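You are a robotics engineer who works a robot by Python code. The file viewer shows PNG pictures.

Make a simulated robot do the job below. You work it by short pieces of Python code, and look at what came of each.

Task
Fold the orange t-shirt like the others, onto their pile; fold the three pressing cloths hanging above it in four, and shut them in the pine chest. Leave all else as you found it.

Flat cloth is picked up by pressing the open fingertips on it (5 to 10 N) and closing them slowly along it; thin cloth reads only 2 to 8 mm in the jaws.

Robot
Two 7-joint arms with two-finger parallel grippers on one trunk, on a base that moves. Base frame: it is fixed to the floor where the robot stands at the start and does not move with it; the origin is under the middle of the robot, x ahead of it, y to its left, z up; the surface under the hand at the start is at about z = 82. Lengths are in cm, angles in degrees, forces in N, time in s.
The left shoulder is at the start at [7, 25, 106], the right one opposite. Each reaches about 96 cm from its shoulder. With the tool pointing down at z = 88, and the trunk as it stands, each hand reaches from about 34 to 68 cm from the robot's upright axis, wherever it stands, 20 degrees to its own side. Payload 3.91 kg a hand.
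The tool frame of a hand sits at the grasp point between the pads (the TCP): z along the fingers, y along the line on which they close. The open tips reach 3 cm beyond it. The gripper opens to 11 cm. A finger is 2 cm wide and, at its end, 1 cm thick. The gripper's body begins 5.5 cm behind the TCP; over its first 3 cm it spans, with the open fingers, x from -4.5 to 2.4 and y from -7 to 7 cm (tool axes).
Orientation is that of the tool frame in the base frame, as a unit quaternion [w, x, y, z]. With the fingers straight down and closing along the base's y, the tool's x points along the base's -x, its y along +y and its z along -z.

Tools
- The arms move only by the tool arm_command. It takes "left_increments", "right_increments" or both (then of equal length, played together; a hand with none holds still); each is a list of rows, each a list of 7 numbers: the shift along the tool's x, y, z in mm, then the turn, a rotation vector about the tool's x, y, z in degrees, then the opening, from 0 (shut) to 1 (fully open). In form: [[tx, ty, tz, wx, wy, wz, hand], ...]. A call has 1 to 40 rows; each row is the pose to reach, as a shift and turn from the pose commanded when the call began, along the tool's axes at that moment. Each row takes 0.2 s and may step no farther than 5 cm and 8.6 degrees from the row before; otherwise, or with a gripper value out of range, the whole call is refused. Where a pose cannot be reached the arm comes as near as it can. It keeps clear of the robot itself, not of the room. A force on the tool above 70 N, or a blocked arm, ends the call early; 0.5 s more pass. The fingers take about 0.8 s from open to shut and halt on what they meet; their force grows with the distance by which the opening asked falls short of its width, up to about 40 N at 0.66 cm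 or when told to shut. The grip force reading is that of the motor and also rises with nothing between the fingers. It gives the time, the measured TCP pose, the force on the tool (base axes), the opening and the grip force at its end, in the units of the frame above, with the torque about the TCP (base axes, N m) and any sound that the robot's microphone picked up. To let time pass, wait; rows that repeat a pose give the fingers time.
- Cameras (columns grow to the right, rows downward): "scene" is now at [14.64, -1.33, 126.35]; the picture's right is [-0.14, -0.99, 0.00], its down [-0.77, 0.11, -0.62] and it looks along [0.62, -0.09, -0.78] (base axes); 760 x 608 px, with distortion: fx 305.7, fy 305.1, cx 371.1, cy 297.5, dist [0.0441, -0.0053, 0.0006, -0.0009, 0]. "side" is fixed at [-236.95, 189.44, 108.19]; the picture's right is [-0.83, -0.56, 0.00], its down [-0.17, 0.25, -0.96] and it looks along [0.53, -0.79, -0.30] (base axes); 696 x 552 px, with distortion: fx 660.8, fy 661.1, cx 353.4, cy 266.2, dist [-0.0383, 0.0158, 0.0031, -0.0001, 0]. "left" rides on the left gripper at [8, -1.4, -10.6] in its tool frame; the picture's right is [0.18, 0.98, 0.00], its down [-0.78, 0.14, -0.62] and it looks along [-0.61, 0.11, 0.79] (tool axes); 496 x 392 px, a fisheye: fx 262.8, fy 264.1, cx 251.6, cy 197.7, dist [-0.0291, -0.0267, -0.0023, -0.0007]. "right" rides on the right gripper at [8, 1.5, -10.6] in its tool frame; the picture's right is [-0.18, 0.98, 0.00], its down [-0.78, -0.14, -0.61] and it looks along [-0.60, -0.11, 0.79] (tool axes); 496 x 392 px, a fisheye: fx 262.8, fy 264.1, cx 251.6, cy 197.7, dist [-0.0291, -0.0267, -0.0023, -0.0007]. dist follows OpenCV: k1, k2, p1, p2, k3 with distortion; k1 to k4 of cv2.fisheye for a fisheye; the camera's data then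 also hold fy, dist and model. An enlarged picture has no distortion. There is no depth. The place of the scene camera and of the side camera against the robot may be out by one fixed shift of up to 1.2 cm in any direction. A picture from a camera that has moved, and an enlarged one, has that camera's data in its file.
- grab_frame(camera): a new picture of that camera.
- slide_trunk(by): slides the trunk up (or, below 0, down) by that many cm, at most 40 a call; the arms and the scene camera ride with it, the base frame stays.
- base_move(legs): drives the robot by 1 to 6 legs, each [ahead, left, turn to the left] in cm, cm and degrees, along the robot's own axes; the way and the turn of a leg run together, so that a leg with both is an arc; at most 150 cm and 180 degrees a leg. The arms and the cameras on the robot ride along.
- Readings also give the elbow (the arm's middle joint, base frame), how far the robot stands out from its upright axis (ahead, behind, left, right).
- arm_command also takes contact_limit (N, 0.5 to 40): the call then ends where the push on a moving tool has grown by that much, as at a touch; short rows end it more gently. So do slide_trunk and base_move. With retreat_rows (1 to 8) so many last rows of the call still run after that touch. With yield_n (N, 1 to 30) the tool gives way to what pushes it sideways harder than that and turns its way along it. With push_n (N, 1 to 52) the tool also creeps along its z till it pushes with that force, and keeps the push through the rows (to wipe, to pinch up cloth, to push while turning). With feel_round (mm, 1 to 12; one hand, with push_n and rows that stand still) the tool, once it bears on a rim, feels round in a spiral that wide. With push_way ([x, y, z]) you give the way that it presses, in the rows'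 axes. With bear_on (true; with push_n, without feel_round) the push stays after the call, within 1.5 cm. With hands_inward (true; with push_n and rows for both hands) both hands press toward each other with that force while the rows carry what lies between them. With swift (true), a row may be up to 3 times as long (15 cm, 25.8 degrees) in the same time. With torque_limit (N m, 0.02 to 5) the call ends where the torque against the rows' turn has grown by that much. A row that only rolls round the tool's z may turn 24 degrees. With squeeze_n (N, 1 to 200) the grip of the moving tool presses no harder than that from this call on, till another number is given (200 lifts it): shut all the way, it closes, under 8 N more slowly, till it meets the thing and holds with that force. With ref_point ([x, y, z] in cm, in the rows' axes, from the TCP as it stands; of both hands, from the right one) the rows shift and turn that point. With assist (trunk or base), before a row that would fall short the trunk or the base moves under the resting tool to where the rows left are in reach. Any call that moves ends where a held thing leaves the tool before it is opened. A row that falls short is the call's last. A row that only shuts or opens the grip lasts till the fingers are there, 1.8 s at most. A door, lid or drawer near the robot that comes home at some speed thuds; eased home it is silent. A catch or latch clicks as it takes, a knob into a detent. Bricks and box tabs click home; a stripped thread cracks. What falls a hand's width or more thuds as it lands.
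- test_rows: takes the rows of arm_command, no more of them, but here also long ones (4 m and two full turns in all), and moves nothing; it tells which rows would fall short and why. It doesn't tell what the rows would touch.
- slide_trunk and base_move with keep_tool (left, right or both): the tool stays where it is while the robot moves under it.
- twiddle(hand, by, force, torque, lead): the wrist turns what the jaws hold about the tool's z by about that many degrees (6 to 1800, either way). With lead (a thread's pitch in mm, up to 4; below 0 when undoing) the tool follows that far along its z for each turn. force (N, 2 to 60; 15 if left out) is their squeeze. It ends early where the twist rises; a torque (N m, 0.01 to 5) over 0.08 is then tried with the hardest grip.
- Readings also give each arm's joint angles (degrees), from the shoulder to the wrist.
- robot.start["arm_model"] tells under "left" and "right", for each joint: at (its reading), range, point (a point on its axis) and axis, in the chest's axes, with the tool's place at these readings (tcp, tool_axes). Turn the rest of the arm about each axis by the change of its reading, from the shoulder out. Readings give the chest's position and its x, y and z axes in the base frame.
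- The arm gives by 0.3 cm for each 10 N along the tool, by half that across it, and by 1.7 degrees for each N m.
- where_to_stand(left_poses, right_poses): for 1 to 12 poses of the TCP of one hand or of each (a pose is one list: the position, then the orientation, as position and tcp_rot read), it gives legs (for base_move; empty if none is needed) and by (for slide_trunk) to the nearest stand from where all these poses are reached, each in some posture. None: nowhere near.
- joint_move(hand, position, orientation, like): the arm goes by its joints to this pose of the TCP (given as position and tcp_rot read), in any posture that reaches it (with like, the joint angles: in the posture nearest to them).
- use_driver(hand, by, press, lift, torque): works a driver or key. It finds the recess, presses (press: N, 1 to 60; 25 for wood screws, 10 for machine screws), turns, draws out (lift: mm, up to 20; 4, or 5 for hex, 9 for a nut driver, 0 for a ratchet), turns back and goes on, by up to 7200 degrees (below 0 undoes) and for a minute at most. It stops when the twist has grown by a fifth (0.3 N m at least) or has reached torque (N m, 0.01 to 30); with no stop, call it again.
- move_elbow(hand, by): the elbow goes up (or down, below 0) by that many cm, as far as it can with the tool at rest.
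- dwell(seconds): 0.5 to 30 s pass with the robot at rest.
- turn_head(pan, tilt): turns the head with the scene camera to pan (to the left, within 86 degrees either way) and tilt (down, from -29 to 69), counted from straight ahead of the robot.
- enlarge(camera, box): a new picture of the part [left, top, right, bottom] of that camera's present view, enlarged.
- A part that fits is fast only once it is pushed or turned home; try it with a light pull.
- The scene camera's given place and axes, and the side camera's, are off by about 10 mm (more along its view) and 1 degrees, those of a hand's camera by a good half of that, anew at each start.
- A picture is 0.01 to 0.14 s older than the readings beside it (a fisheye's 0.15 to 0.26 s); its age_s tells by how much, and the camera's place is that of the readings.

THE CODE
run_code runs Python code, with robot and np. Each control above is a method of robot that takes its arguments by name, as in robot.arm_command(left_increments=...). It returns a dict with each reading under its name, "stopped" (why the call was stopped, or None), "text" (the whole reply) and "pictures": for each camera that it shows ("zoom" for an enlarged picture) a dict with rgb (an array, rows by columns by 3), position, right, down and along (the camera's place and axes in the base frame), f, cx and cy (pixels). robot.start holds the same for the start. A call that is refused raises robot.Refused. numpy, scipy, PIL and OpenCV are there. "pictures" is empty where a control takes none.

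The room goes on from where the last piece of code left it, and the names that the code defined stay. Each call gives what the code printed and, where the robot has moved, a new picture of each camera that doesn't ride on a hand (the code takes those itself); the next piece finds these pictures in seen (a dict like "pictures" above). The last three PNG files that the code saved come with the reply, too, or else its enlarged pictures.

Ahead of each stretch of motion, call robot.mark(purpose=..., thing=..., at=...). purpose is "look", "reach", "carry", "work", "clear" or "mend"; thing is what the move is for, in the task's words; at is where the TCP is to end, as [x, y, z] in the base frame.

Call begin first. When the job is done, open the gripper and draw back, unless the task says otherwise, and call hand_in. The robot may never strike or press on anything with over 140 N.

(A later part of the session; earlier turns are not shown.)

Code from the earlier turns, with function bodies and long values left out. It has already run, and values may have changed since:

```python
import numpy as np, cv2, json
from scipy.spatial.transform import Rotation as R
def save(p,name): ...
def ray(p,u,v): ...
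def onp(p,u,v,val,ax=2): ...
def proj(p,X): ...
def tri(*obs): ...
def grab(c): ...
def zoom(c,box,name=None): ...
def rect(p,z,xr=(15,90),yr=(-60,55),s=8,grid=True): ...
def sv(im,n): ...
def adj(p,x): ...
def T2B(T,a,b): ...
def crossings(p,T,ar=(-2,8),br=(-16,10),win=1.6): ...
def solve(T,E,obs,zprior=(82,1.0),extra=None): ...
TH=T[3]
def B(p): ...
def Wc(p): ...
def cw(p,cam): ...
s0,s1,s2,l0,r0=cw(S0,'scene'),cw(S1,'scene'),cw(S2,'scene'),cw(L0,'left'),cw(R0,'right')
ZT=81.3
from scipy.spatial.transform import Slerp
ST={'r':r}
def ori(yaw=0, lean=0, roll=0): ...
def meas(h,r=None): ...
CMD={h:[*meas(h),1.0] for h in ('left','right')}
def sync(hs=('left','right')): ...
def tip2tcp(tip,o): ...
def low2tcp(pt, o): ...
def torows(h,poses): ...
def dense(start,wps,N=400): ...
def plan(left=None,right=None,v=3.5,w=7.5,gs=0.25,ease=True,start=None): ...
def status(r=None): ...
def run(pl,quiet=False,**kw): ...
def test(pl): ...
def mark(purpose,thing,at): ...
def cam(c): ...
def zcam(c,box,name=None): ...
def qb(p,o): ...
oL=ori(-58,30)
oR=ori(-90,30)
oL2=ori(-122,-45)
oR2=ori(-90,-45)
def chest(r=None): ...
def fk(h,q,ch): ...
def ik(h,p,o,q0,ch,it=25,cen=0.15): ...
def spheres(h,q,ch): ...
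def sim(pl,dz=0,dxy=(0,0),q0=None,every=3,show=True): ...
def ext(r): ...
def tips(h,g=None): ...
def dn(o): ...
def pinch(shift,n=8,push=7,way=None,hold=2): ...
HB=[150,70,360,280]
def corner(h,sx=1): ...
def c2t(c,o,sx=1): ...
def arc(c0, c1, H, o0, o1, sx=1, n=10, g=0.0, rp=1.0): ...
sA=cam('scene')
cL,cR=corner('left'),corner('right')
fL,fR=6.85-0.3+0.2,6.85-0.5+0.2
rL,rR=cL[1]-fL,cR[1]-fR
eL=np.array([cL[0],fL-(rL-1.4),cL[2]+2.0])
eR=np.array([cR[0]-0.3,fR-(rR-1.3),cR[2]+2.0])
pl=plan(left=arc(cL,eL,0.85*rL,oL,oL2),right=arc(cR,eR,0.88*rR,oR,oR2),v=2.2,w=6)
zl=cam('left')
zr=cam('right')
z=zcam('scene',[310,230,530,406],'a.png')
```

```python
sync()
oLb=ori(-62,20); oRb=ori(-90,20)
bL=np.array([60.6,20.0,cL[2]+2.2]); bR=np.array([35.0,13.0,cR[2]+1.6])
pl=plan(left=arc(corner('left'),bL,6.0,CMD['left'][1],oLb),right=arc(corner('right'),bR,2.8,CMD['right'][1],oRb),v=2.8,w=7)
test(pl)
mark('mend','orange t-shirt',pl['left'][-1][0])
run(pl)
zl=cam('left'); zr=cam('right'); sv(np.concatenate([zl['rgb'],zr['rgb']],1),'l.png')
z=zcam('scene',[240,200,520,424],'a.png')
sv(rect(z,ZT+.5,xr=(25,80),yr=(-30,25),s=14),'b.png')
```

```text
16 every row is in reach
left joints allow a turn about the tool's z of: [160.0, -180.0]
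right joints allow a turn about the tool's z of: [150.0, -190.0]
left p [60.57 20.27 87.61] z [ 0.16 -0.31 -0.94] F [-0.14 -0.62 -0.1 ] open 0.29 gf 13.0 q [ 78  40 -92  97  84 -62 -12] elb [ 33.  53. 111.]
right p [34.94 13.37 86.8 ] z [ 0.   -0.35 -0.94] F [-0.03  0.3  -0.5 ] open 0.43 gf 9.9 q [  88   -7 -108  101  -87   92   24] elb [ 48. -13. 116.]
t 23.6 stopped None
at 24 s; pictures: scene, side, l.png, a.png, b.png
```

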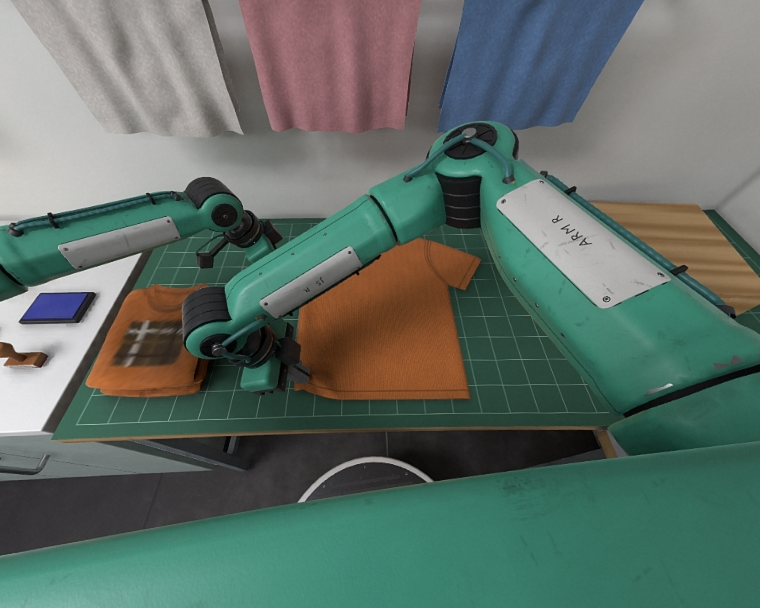

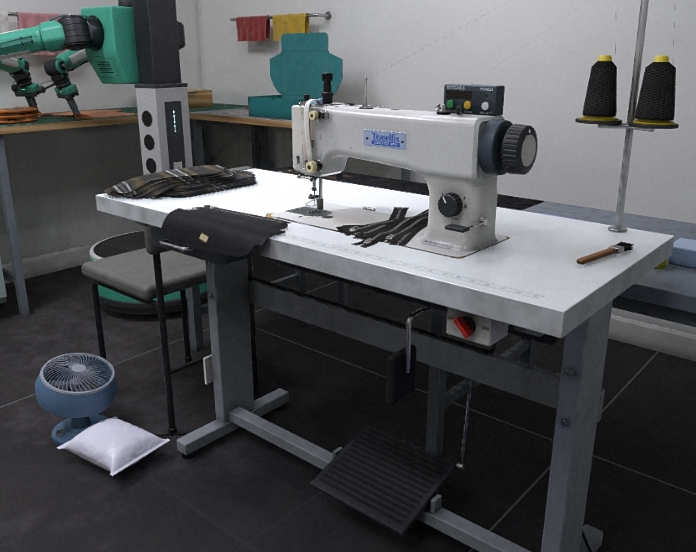

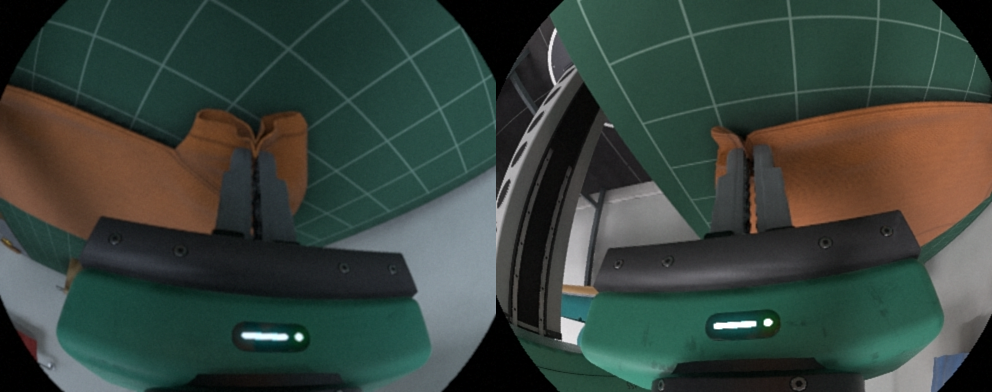

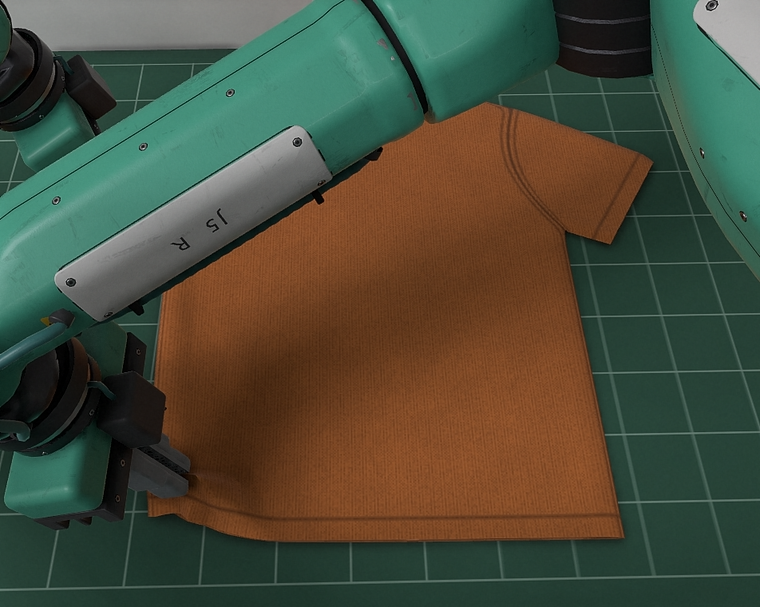

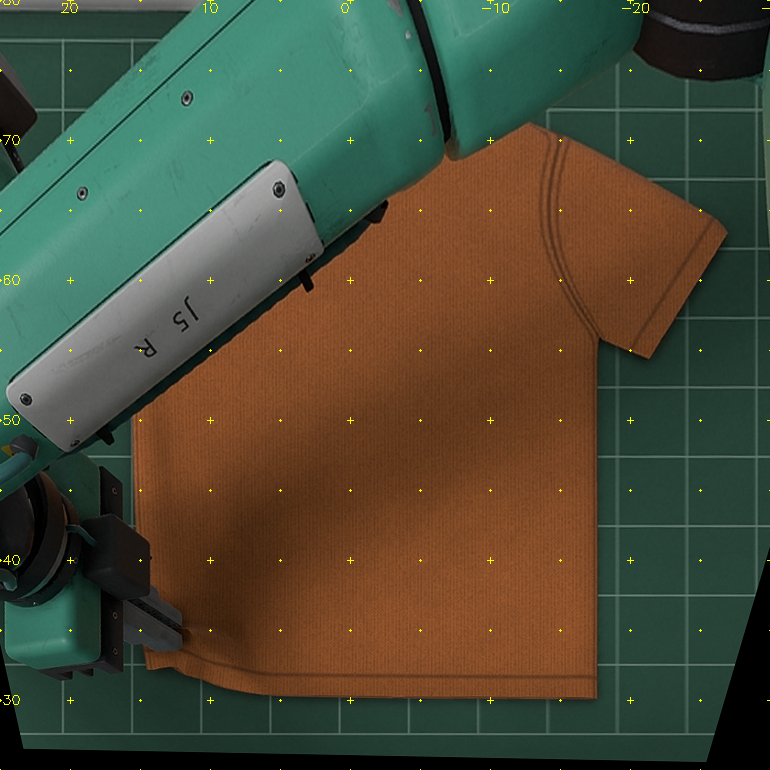

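```python
sync(); cl,cr=corner('left'),corner('right'); zl0,zr0=cL[2],cR[2]
def way(cs,o0,o1,fr,sx=1,g=0.):
    S=Slerp([0,1],R.concatenate([o0,o1]))
    return [(c2t(c,S(f),sx),S(f),g) for c,f in zip(cs,fr)]
wl=way([[60.7,15.5,zl0+3.8],[60.8,9.5,zl0+4.8],[60.8,3.5,zl0+4.4],[60.8,-2.2,zl0+2.6]],CMD['left'][1],oL2,[.2,.45,.75,1])
wr=way([[35,12.0,zr0+2.2],[35,9.8,zr0+2.7],[34.9,6.8,zr0+2.7],[34.8,3.8,zr0+2.1]],CMD['right'][1],oR2,[.25,.55,.85,1])
pl=plan(left=wl,right=wr,v=2.0,w=6)
test(pl); q=sim(pl,show=False)
mark('work','orange t-shirt',pl['left'][-1][0])
run(pl)
zl=cam('left'); zr=cam('right'); sv(np.concatenate([zl['rgb'],zr['rgb']],1),'l.png')
z=zcam('scene',[290,230,510,406],'a.png')
sv(rect(z,ZT+.8,xr=(25,80),yr=(-30,25),s=14),'b.png')
```

```text
17 every row is in reach
{'err': 0.0, 'gap': 6.0, 'table': 5.8, 'xmax': 63.1}
left joints allow a turn about the tool's z of: [130.0, -220.0]
right joints allow a turn about the tool's z of: [220.0, -230.0]
left p [59.38 -4.53 86.5 ] z [ 0.37  0.6  -0.71] F [-0.52  0.15  0.1 ] open 0.29 gf 12.6 q [  88  -17 -118   69   69  -99  -39] elb [ 43.  16. 116.]
right p [34.8   0.93 85.63] z [ 0.    0.7  -0.71] F [1.48 0.26 0.7 ] open 0.43 gf 9.3 q [  69   45 -107  135 -137   36   19] elb [ 40. -48. 107.]
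t 28.2 stopped None
at 28 s; pictures: scene, side, l.png, a.png, b.png
```

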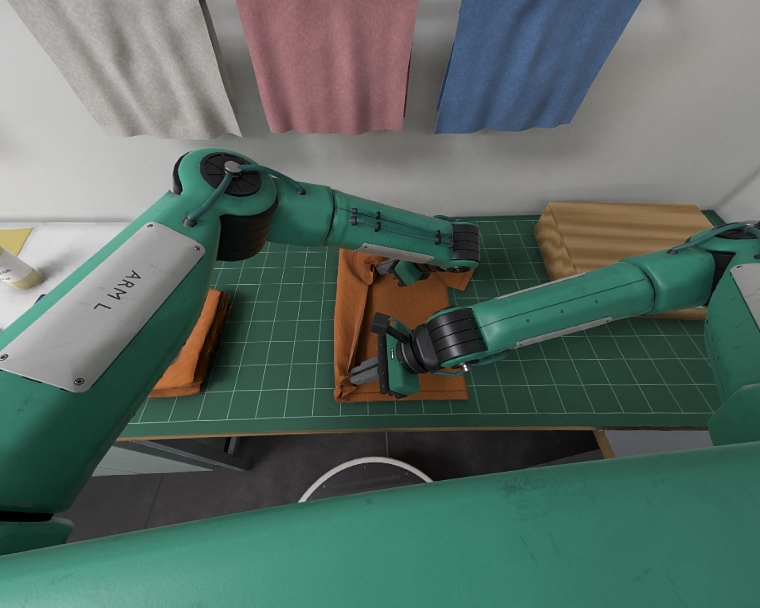

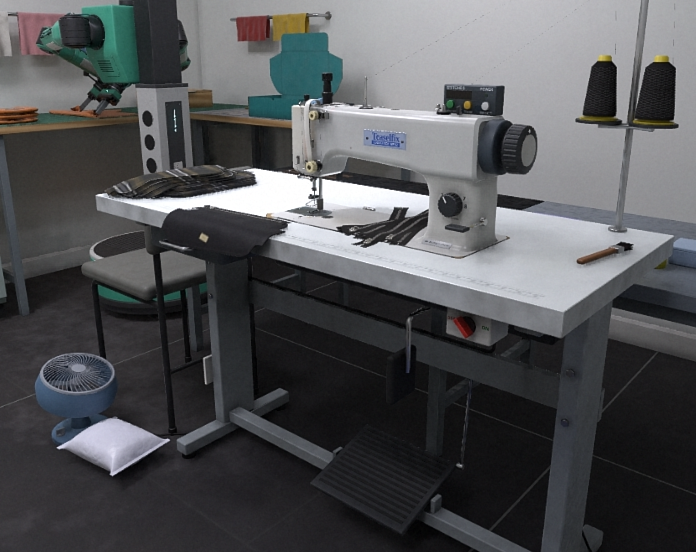

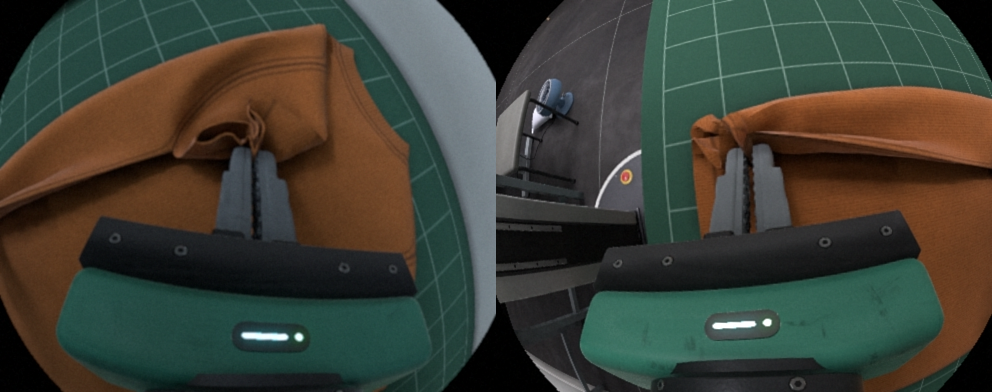

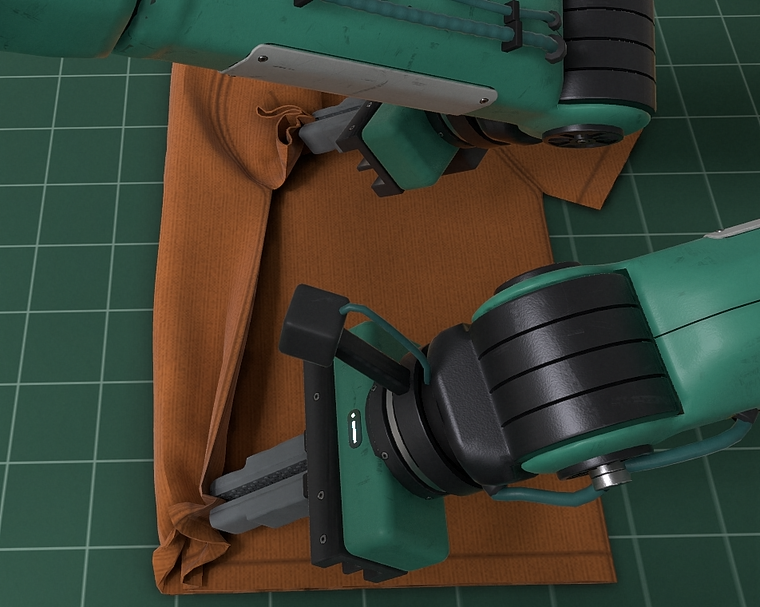

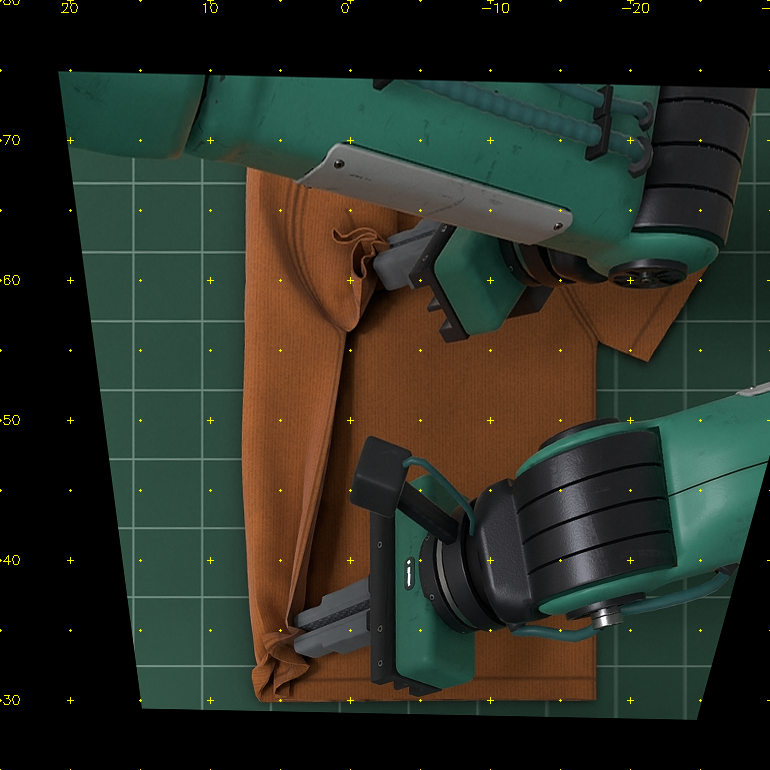

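```python
pl_,ol_,_=CMD['left']; pr_,or_,_=CMD['right']
V=lambda *a: np.array(a,float)
mark('work','orange t-shirt',pl_+V(0,-2,-0.4))
run(plan(left=[(pl_+V(-0.1,-1.9,-0.4),ol_,0)],right=[(pr_+V(-0.4,-2.2,0),or_,0)],v=1.0,ease=False),quiet=True)
mark('clear','orange t-shirt',pl_+V(-2,-8,5))
pl=plan(left=[(pl_+V(-0.3,-2.4,-0.4),ol_,.25),(pl_+V(-1,-4.5,0),ol_,.32),(pl_+V(-2,-7,5),ori(-115,-30),.32)],
        right=[(pr_+V(-1.4,-2.7,0),or_,.25),(pr_+V(-1.6,-4.8,.3),or_,.32),(pr_+V(-1.6,-8,5),ori(-90,-35),.32)],v=2,gs=0.07,ease=False)
run(pl)
zl=cam('left'); zr=cam('right'); sv(np.concatenate([zl['rgb'],zr['rgb']],1),'l.png')
z=zcam('scene',[290,230,510,406],'a.png')
```

```text
left joints allow a turn about the tool's z of: [130.0, -220.0]
right joints allow a turn about the tool's z of: [230.0, -220.0]
right hand out of reach, approached as far as the arm can: row 8 (row 8: joint 4 at its end (1 is at the shoulder); short by 1.5 cm and 2.0 degrees)
left joints allow a turn about the tool's z of: [130.0, -210.0]
right joints allow a turn about the tool's z of: [170.0, -220.0]
OFF right 1.5522402001358488 1.782425293246971
left p [ 57.42 -11.58  91.51] z [ 0.21  0.45 -0.87] F [-0.11  0.09 -0.1 ] open 3.57 gf 0.1 q [  89  -19 -105   64   78 -100  -38] elb [ 43.  14. 117.]
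right p [33.26 -6.31 89.29] z [ 0.   0.6 -0.8] F [1.08 0.22 0.5 ] open 3.48 gf 0.1 q [  82   55 -113  144 -126   41   14] elb [ 37. -53. 114.]
t 31.5 stopped None
at 31 s; pictures: scene, side, l.png, a.png
```

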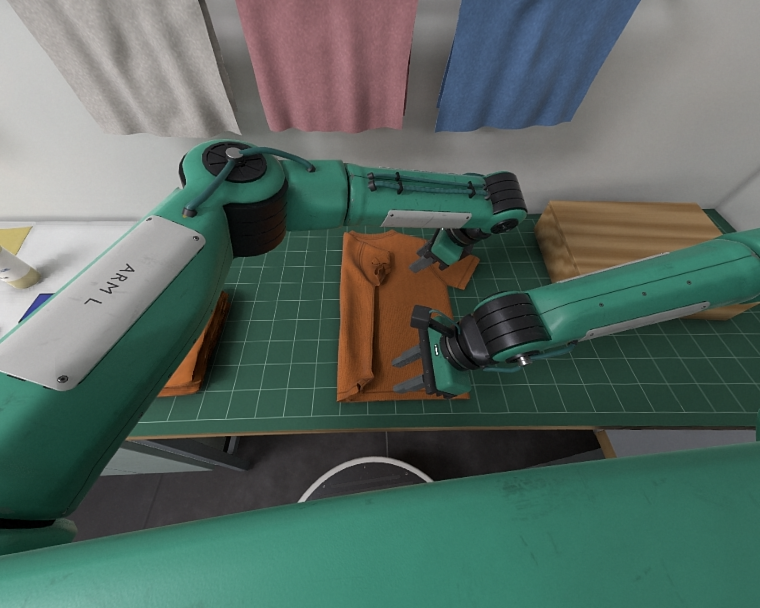

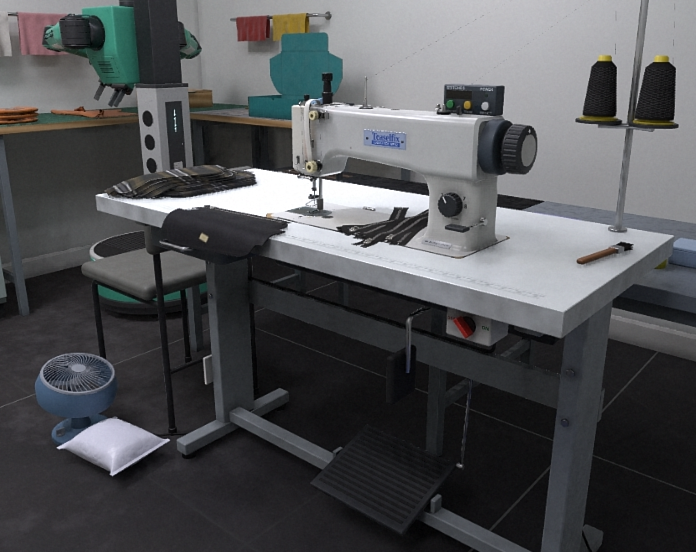

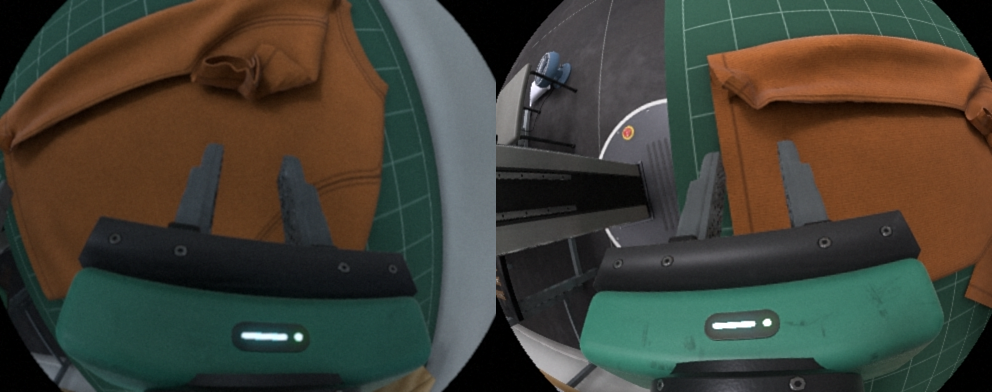

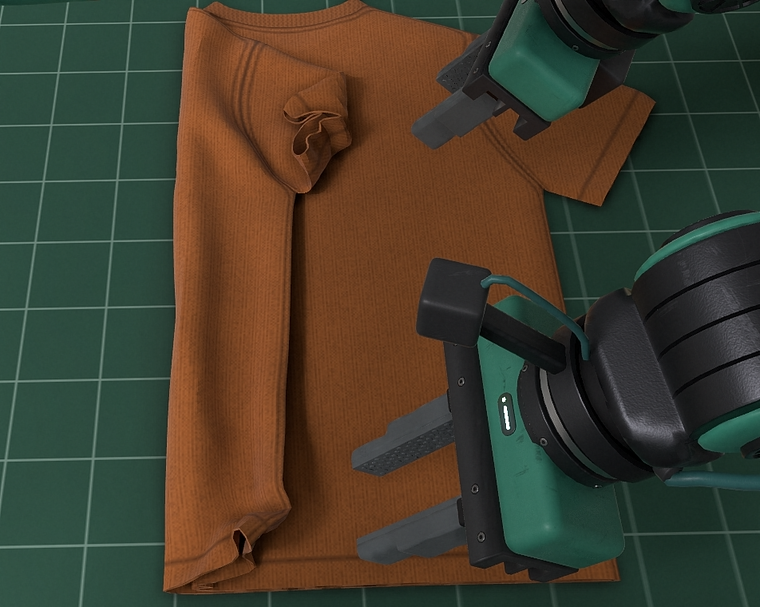

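```python
sync()
zs_=zoom('side',[30,80,146,150],'a.png')
z2=zcam('scene',[320,222,447,324],'b.png')
z3=zcam('left',[170,0,340,134],'c.png')
print(tri((z,286,108),(zl,282,52)))
```

```text
(array([64.24, -0.57, 81.28]), [0.4, 0.4])
at 31 s; pictures: a.png, b.png, c.png
```

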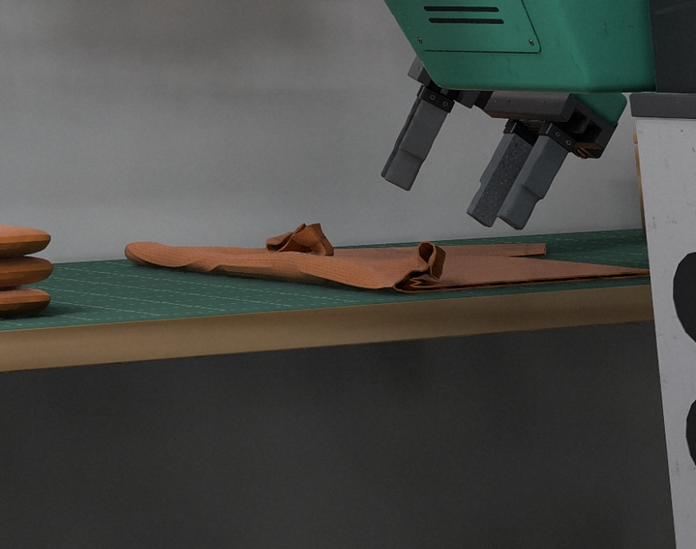

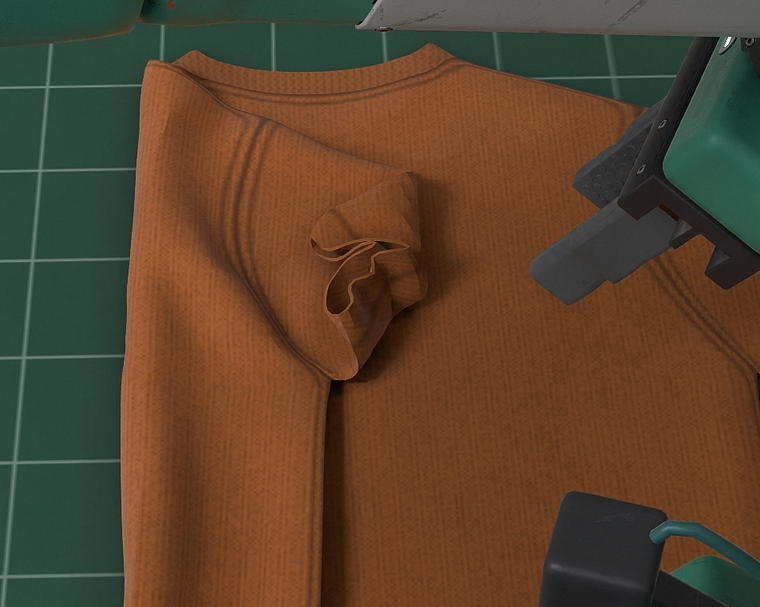

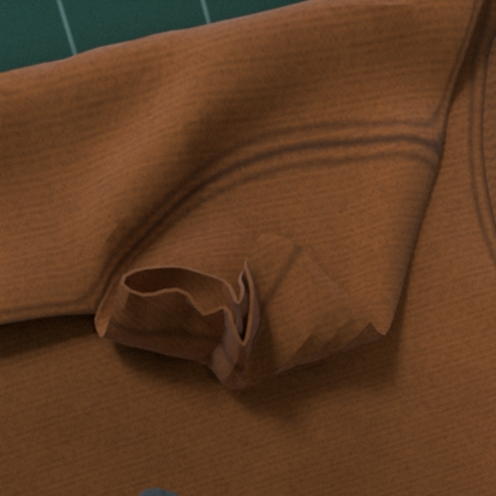

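```python
sync()
def tp(tip,o,g): return (tip2tcp(tip,o),o,g)
oa=ori(-100,-15); ob=ori(-90,-8)
wl=[tp([61.5,-1,89],oa,.2),tp([62,4.2,86.5],oa,.2),tp([62,3.6,83.9],oa,.2)]
wr=[tp([33.5,2,88],ob,.1),tp([32.8,6.6,86],ob,.1),tp([32.6,6.4,83.6],ob,.1)]
mark('mend','orange t-shirt',tip2tcp([60.5,-9.5,83.5],oa))
pl=plan(left=wl,right=wr,v=3); test(pl); run(pl,quiet=True)
pl=plan(left=[tp([61.5,-2,83.6],oa,.2),tp([60.5,-9.5,83.4],oa,.2),tp([60,-11,87],oa,.2)],right=[tp([32.2,2.5,83.2],ob,.1),tp([31.6,-2.5,83.0],ob,.1),tp([33,-4,87],ob,.1)],v=1.3,ease=False)
test(pl); run(pl)
zl=cam('left'); zr=cam('right'); sv(np.concatenate([zl['rgb'],zr['rgb']],1),'l.png')
z=zcam('scene',[290,222,510,406],'a.png'); zs_=zoom('side',[30,80,146,150],'b.png')
```

```text
9 every row is in reach
left joints allow a turn about the tool's z of: [130.0, -210.0]
right joints allow a turn about the tool's z of: [160.0, -220.0]
14 every row is in reach
left joints allow a turn about the tool's z of: [140.0, -200.0]
right joints allow a turn about the tool's z of: [150.0, -220.0]
left p [ 59.8  -11.77  89.9 ] z [ 0.04  0.26 -0.97] F [ 0.19  0.12 -0.2 ] open 2.17 gf 0.1 q [ 85 -16 -98  58  81 -94 -31] elb [ 43.  17. 114.]
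right p [33.   -4.49 90.06] z [ 0.    0.14 -0.99] F [0.19 0.12 0.1 ] open 1.07 gf 0.0 q [  93   32 -112  140 -109   68   27] elb [ 46. -40. 119.]
t 38.4 stopped None
at 38 s; pictures: scene, side, l.png, a.png, b.png
```

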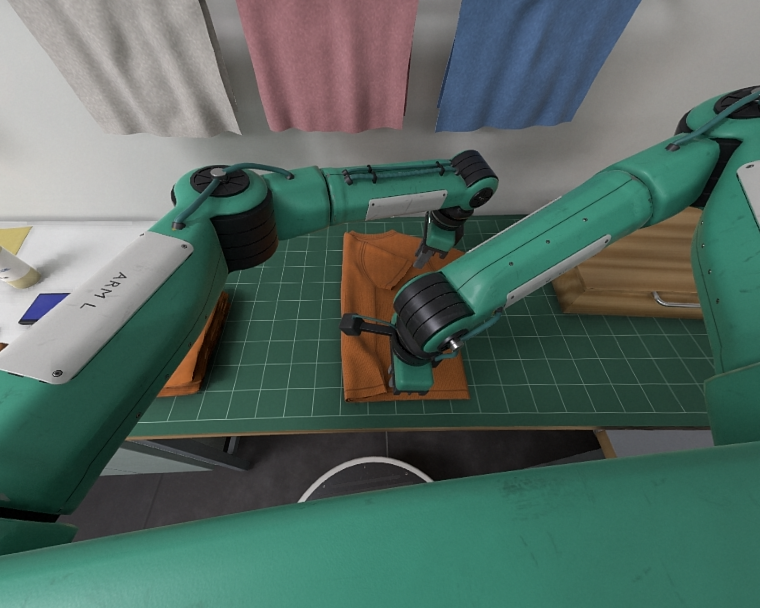

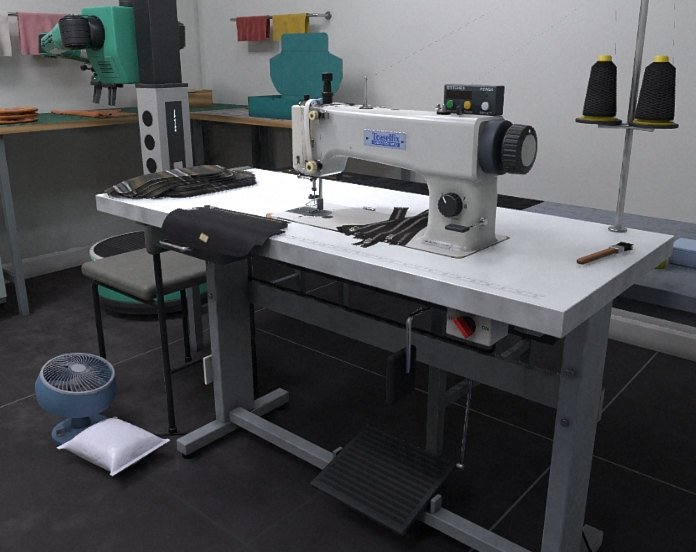

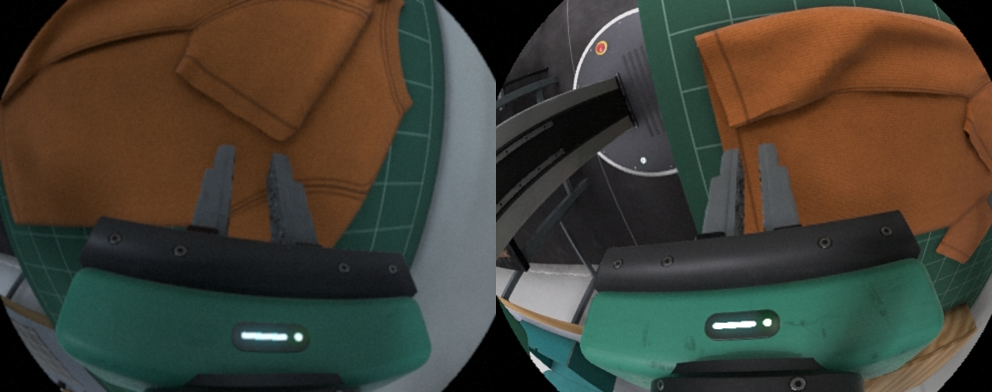

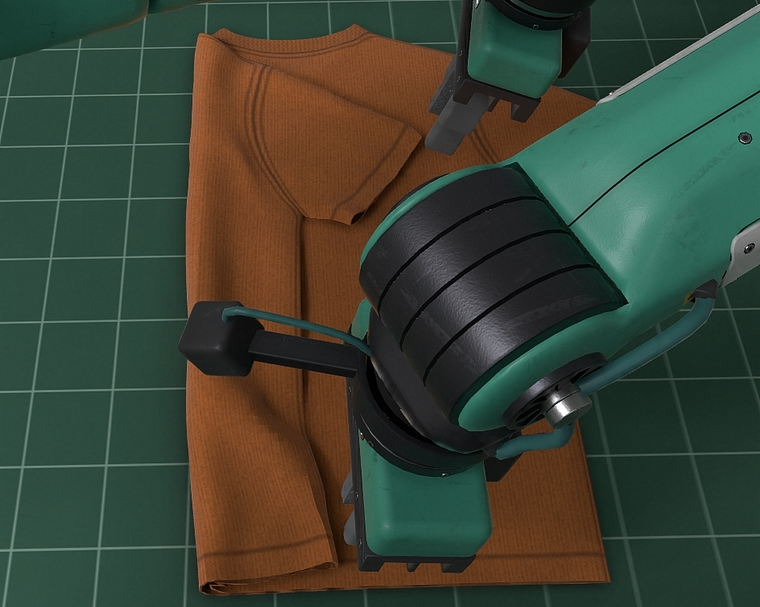

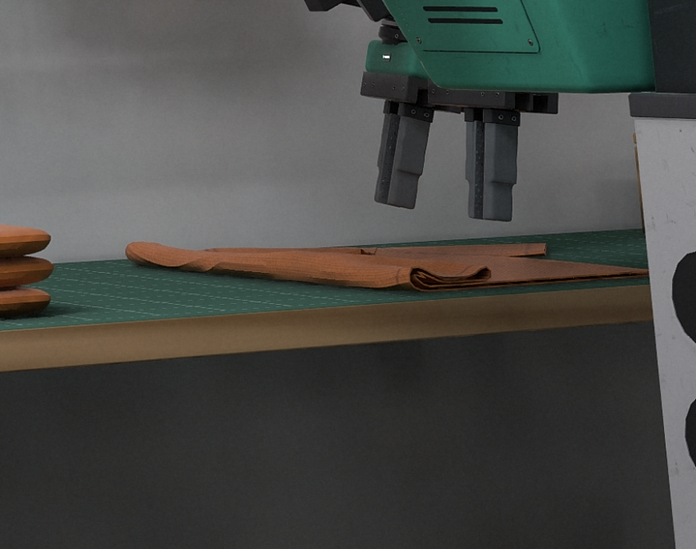

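```python
sv(rect(z,ZT+1.0,xr=(25,80),yr=(-30,25),s=14),'b.png')
def foldR(lp,lr,lpL,lrL,f=-10.4):
    oR=ori(-122,-lp); oR2=ori(-58,lr); oL=ori(-90,-lpL); oL2=ori(-90,lrL)
    z0=82.3
    cR=V(59.9,-23.6,z0); cL=V(33.0,-16.8,z0)
    wr=way([cR+[0,0,5],cR],oR,oR,[0,1],sx=-1)+way([[59.9,-21,z0+3],[59.9,-13,z0+4.8],[59.9,-6,z0+4.6],[59.9,0.6,z0+2.6]],oR,oR2,[.15,.45,.75,1],sx=-1)
    wl=way([cL+[0,0,5],cL],oL,oL,[0,1],sx=-1)+way([[34,-16,z0+1.7],[34,-13,z0+2.7],[34,-9.5,z0+2.7],[34,-5.6,z0+2.1]],oL,oL2,[.2,.5,.8,1],sx=-1)
    return wl,wr
for args,dxy,dz in [((45,48,30,48),(0,0),0),((45,48,30,48),(-2,-8),0),((45,48,40,48),(-2,-10),0),((45,45,35,45),(0,-8),4)]:
    wl,wr=foldR(*args)
    pl=plan(left=wl[1:],right=wr[1:],start={'left':wl[0],'right':wr[0]})
    print(args,dxy,dz); q=sim(pl,dxy=dxy,dz=dz,q0={'left':[87,-14,-100,96,95,-95,-20],'right':[79,45,-90,100,-95,46,-10]},every=4)
```

```text
(45, 48, 30, 48) (0, 0) 0
0 err 4.3 gap 7.1 tab 9.1 xhi 54 [  76  -22  -99   82   85 -114   16] [ 67  73 -87 112 -87  31 -22]
4 err 0.0 gap 8.0 tab 9.6 xhi 59 [ 77 -16 -99  95  80 -97  16] [  71   65  -87  113 -104   50  -15]
8 err 0.0 gap 7.5 tab 11.1 xhi 60 [ 76   0 -97 112  72 -80  18] [  81   44  -93  111 -113   77  -12]
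12 err 0.0 gap 7.2 tab 7.9 xhi 59 [ 67  17 -95 123  59 -63  12] [  91   22 -108  101 -110   91  -16]
16 err 0.0 gap 6.6 tab 3.0 xhi 56 [ 57  31 -92 127  57 -45  -1] [  93   -1 -123   85 -106   99  -25]
17 err 0.0 gap 6.5 tab 2.5 xhi 56 [ 56  33 -91 127  58 -43  -3] [  93   -3 -124   84 -106   99  -27]
{'err': 4.3, 'gap': 6.5, 'table': 2.5, 'xmax': 59.6}
(45, 48, 30, 48) (-2, -8) 0
0 err 0.0 gap 8.6 tab 9.1 xhi 55 [  92  -19 -110   94   99  -98   16] [  69   63  -88  111 -102   33   -5]
4 err 0.0 gap 8.0 tab 9.6 xhi 59 [  88   -7 -107  105   87  -86   16] [  73   53  -89  109 -109   52   -5]
8 err 0.0 gap 7.5 tab 11.1 xhi 60 [  83   11 -103  119   75  -73   14] [  83   32  -95  102 -111   77   -8]
12 err 0.0 gap 7.2 tab 7.9 xhi 59 [ 72  30 -98 127  65 -56   4] [  91   10 -109   88 -106   90  -17]
16 err 0.0 gap 6.6 tab 3.0 xhi 55 [ 62  44 -94 128  71 -39 -16] [  89  -12 -120   68 -106  100  -33]
17 err 0.0 gap 6.3 tab 2.5 xhi 54 [ 60  45 -93 128  72 -37 -19] [  88  -13 -120   66 -107  102  -35]
{'err': 0.0, 'gap': 6.3, 'table': 2.5, 'xmax': 59.6}
(45, 48, 40, 48) (-2, -10) 0
0 err 0.0 gap 8.0 tab 9.1 xhi 55 [  93  -22 -113   91  103 -104   15] [  69   61  -88  111 -106   33    0]
4 err 0.0 gap 7.5 tab 9.2 xhi 58 [  90  -10 -110  102   92  -92   16] [  73   52  -89  109 -110   50   -2]
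8 err 0.0 gap 7.4 tab 11.1 xhi 60 [  86    8 -105  118   79  -77   15] [  82   33  -95  102 -111   74   -6]
12 err 0.0 gap 7.2 tab 9.6 xhi 59 [  76   28 -100  127   68  -61    6] [  90   11 -106   89 -107   88  -14]
16 err 0.0 gap 6.7 tab 4.1 xhi 56 [ 64  45 -95 129  71 -42 -14] [  90  -11 -118   68 -105   98  -30]
18 err 0.0 gap 6.1 tab 2.5 xhi 54 [ 60  48 -93 128  76 -37 -23] [  87  -16 -119   62 -108  103  -37]
{'err': 0.0, 'gap': 6.1, 'table': 2.5, 'xmax': 59.6}
(45, 45, 35, 45) (0, -8) 4
0 err 0.0 gap 8.3 tab 9.1 xhi 55 [  85  -22 -113   91   96 -103   18] [  64   63  -89  111 -108   29   -2]
4 err 0.0 gap 7.7 tab 9.5 xhi 59 [  82  -10 -109  102   84  -90   18] [  68   54  -89  111 -115   48   -3]
8 err 0.0 gap 7.5 tab 11.2 xhi 60 [  78    8 -105  118   70  -76   17] [  78   33  -95  104 -116   75   -6]
12 err 0.0 gap 7.3 tab 8.8 xhi 59 [  68   28 -100  127   59  -59    7] [  86   11 -108   90 -110   89  -15]
16 err 0.0 gap 6.8 tab 3.8 xhi 56 [ 58  43 -96 127  62 -40 -12] [  85  -11 -119   70 -109   99  -30]
17 err 0.0 gap 6.7 tab 3.4 xhi 56 [ 57  44 -96 127  64 -38 -15] [  84  -12 -119   67 -110  100  -32]
{'err': 0.0, 'gap': 6.7, 'table': 3.4, 'xmax': 59.8}
at 38 s; pictures: b.png
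```

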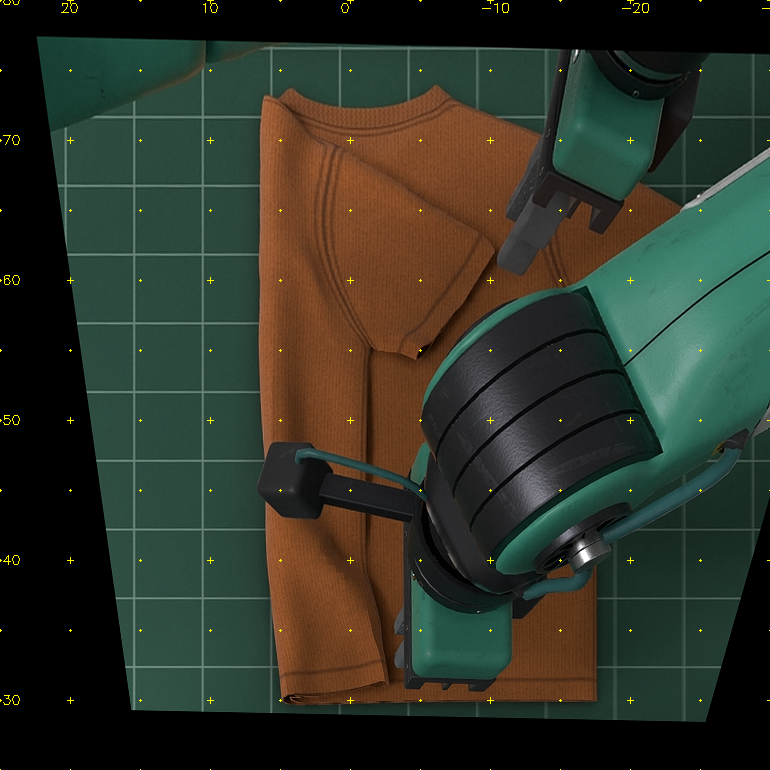

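```python
sv(rect(s0,2,xr=(-10,90),yr=(-100,80),s=5),'a.png')
sv(rect(s2,ZT,xr=(-30,90),yr=(-110,10),s=6),'b.png')
print(tri((s0,649,432),(s2,495,402)))
print(ST['r']['stands out'])
zz=zoom('side',[0,90,290,330],'c.png')
```

```text
(array([ 24.67, -37.73,  82.01]), [0.1, 0.1])
[64.0, 29.0, 32.0, 52.0]
at 38 s; pictures: a.png, b.png, c.png
```

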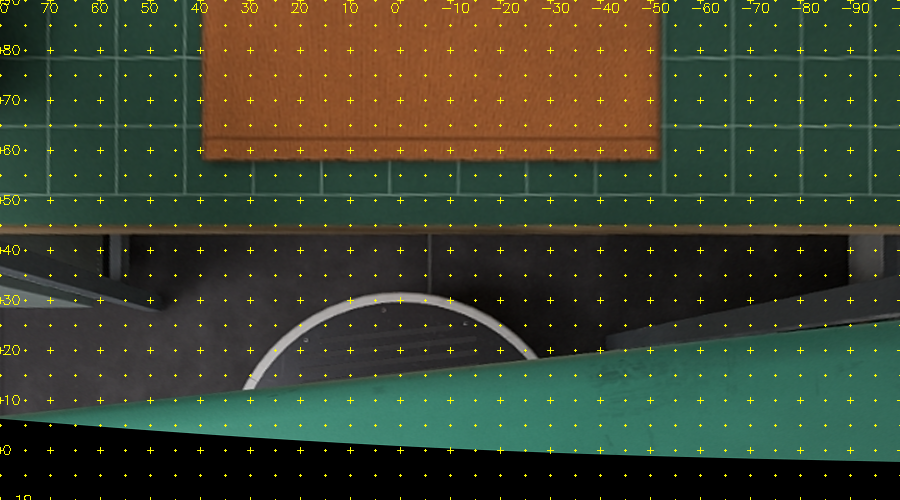

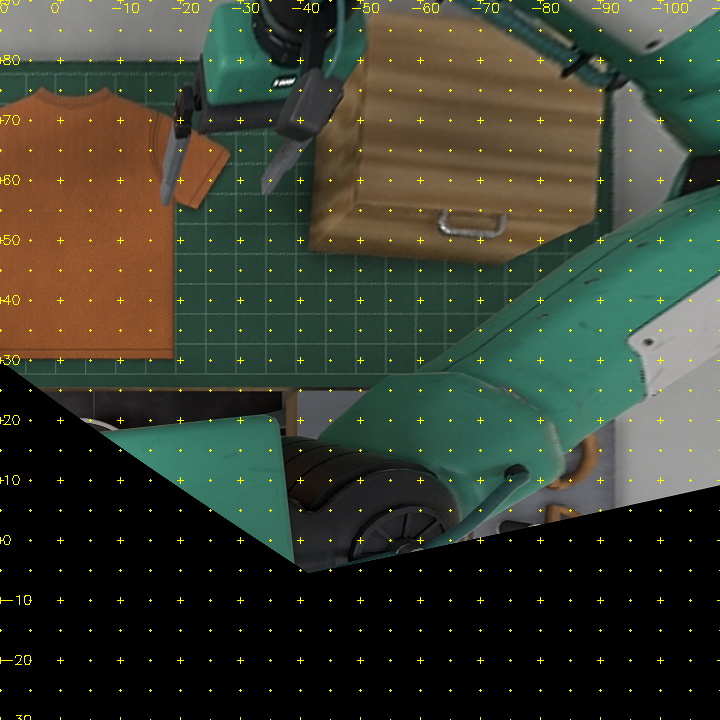

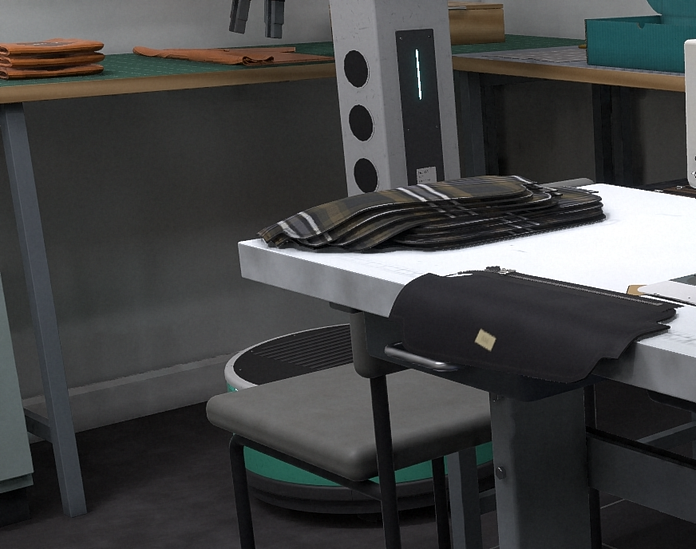

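```python
def basepose(r=None):
    r=r or ST['r']; x,y,hd=r['robot x, y, heading']; p=Wc([x,y,0]); return V(p[0],p[1],hd-TH)
def goto(x,y,hd,**kw):
    b=basepose(); a=np.radians(b[2]); d=V(x-b[0],y-b[1]); t=hd-b[2]
    am=a+np.radians(t)/2
    loc=[d[0]*np.cos(am)+d[1]*np.sin(am),-d[0]*np.sin(am)+d[1]*np.cos(am)]
    ext(robot.base_move(legs=[[float(loc[0]),float(loc[1]),float(t)]],**kw)); print('base W',basepose())
oRp=ori(-122,-45); oLp=ori(-90,-35)
gR=V(59.7,-23.5,82.3); gL=V(32.7,-16.7,82.3)
mark('reach','orange t-shirt',c2t(gR,oRp,-1))
goto(-2,-5.5,0)
ext(robot.turn_head(pan=0,tilt=55))
status()
wl=[(V(52,-2,92),ori(-95,-8),.25),(V(38,-2,92),ori(-90,-10),.25),(c2t(gL+[0,3,5],oLp,-1),ori(-90,-28),.25),(c2t(gL+[0,0,1.8],oLp,-1),oLp,.25)]
wr=[(V(36,-24,94),ori(-95,-5),.25),(V(48,-31,94),ori(-110,-20),.25),(c2t(gR+[-1,-1,5],oRp,-1),ori(-120,-40),.25),(c2t(gR+[0,0,1.8],oRp,-1),oRp,.25)]
pl=plan(left=wl,right=wr); test(pl); q=sim(pl,every=3)
```

```text
trunk travel left (down, up): [-61.5, 32.5]
robot x, y, heading: [-2.56, -5.38, -6.1]
chest position: [-1.9, -5.5, 117.93]
head pan, tilt: [-6.0, 54.9]
base W [-1.98 -5.62 -0.04]
trunk travel left (down, up): [-61.5, 32.5]
robot x, y, heading: [-2.55, -5.36, -6.1]
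chest position: [-1.91, -5.52, 117.93]
head pan, tilt: [-0.1, 54.9]
left p [ 56.41 -23.59  89.86] z [ 0.07  0.25 -0.97] F [-0.12  0.19  0.3 ] open 2.17 gf 0.0 q [ 85 -16 -98  58  81 -94 -31] elb [ 43.   6. 114.]
right p [ 30.56 -13.47  90.  ] z [ 0.01  0.14 -0.99] F [0.29 0.13 0.  ] open 1.07 gf 0.1 q [  93   32 -112  140 -108   68   27] elb [ 40. -50. 119.]
t 41.0 stopped None
19 every row is in reach
0 err 0.0 gap 9.8 tab 12.7 xhi 60 [  86  -14 -100   60   84  -93  -31] [  87   35 -106  140 -109   73   23]
3 err 0.0 gap 8.6 tab 13.7 xhi 60 [  90    0 -103   78   87  -89  -24] [  88   42 -103  141 -105   75   16]
6 err 0.0 gap 11.3 tab 14.8 xhi 58 [  92   16 -103   95   88  -86  -18] [  89   51 -101  140  -99   77    5]
9 err 0.0 gap 10.9 tab 14.9 xhi 51 [  93   20 -104  111   88  -85   -1] [ 87  64 -96 131 -95  72 -11]
12 err 0.0 gap 17.3 tab 14.6 xhi 55 [  95   13 -107  120   90  -87   16] [ 82  65 -91 118 -91  61 -17]
15 err 0.0 gap 10.9 tab 12.0 xhi 57 [  96   -8 -110  106  100  -91   21] [ 75  58 -88 109 -93  47 -15]
18 err 0.0 gap 8.4 tab 7.1 xhi 49 [  90  -19 -113   90  101 -101   19] [ 67  56 -87 105 -97  34 -13]
{'err': 0.0, 'gap': 8.4, 'table': 7.1, 'xmax': 60.2}
at 41 s; pictures: scene, side
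```

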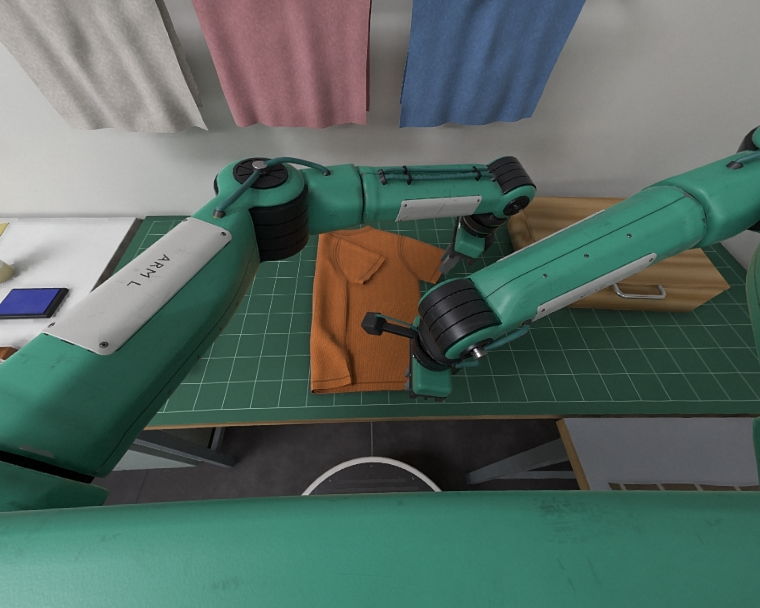

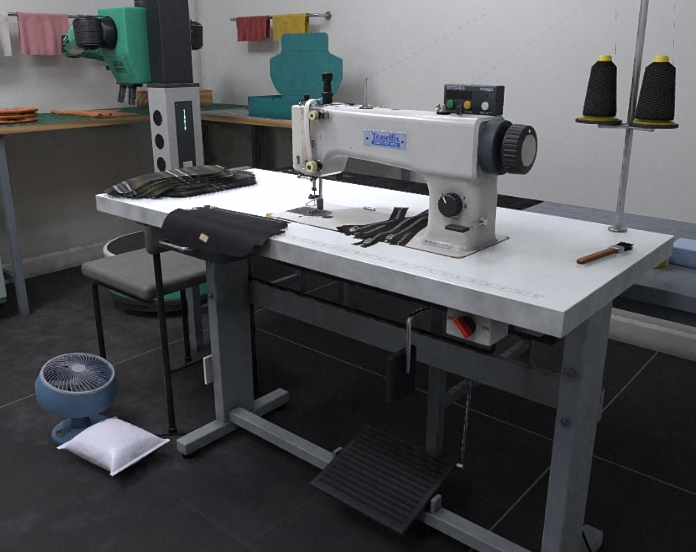

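```python
BOXES={'chest':(V(45.5,-74,80),V(74,-41,90.2)),'pile':(V(32,30.5,80),V(54.5,50,87)),'wall':(V(79.3,-200,0),V(99,200,300)),'rwall':(V(-200,-120,0),V(99,-91,300)),'rail':(V(70,-44,126),V(74,52,129.5))}
def clear(pl,q0=None,dz=0,dxy=(0,0),boxes=None):
    c,A=chest(); ch=(c+np.array([*dxy,dz]),A); out={}
    for h in pl:
        q=np.array((q0 or {}).get(h,ST['r'][h+'_joint angles']),float)
        for i,(p,o,g) in enumerate(pl[h]):
            q,e,a,_=ik(h,p,o,q,ch,it=12 if i else 30); S=spheres(h,q,ch)
            for k,(lo,hi) in (boxes or BOXES).items():
                d=np.linalg.norm(np.maximum(0,np.maximum(lo-S[:,:3],S[:,:3]-hi)),axis=1)-S[:,3]; j=d.argmin()
                if d[j]<out.get((h,k),(8,))[0]: out[(h,k)]=(round(float(d[j]),1),'row',i,'sph',int(j))
    print(out)
clear(pl)
mark('reach','orange t-shirt',pl['right'][-1][0])
run(pl)
l1=cam('left'); r1=cam('right'); sv(np.concatenate([l1['rgb'],r1['rgb']],1),'l.png')
z=zcam('scene',[290,212,510,396],'a.png')
```

```text
{('right', 'chest'): (5.2, 'row', 18, 'sph', 16)}
left joints allow a turn about the tool's z of: [190.0, -150.0]
right joints allow a turn about the tool's z of: [180.0, -160.0]
left p [ 32.65 -17.56  87.13] z [ 0.    0.58 -0.82] F [0.16 0.42 0.  ] open 2.78 gf 0.1 q [  86  -18 -110   91   98 -104   20] elb [ 43.   5. 115.]
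right p [ 59.03 -24.71  86.94] z [ 0.37  0.6  -0.71] F [ 0.81 -0.01  0.2 ] open 2.78 gf 0.1 q [  84   55 -109  106  -92   24  -11] elb [ 30. -62. 115.]
t 45.2 stopped None
at 45 s; pictures: scene, side, l.png, a.png
```

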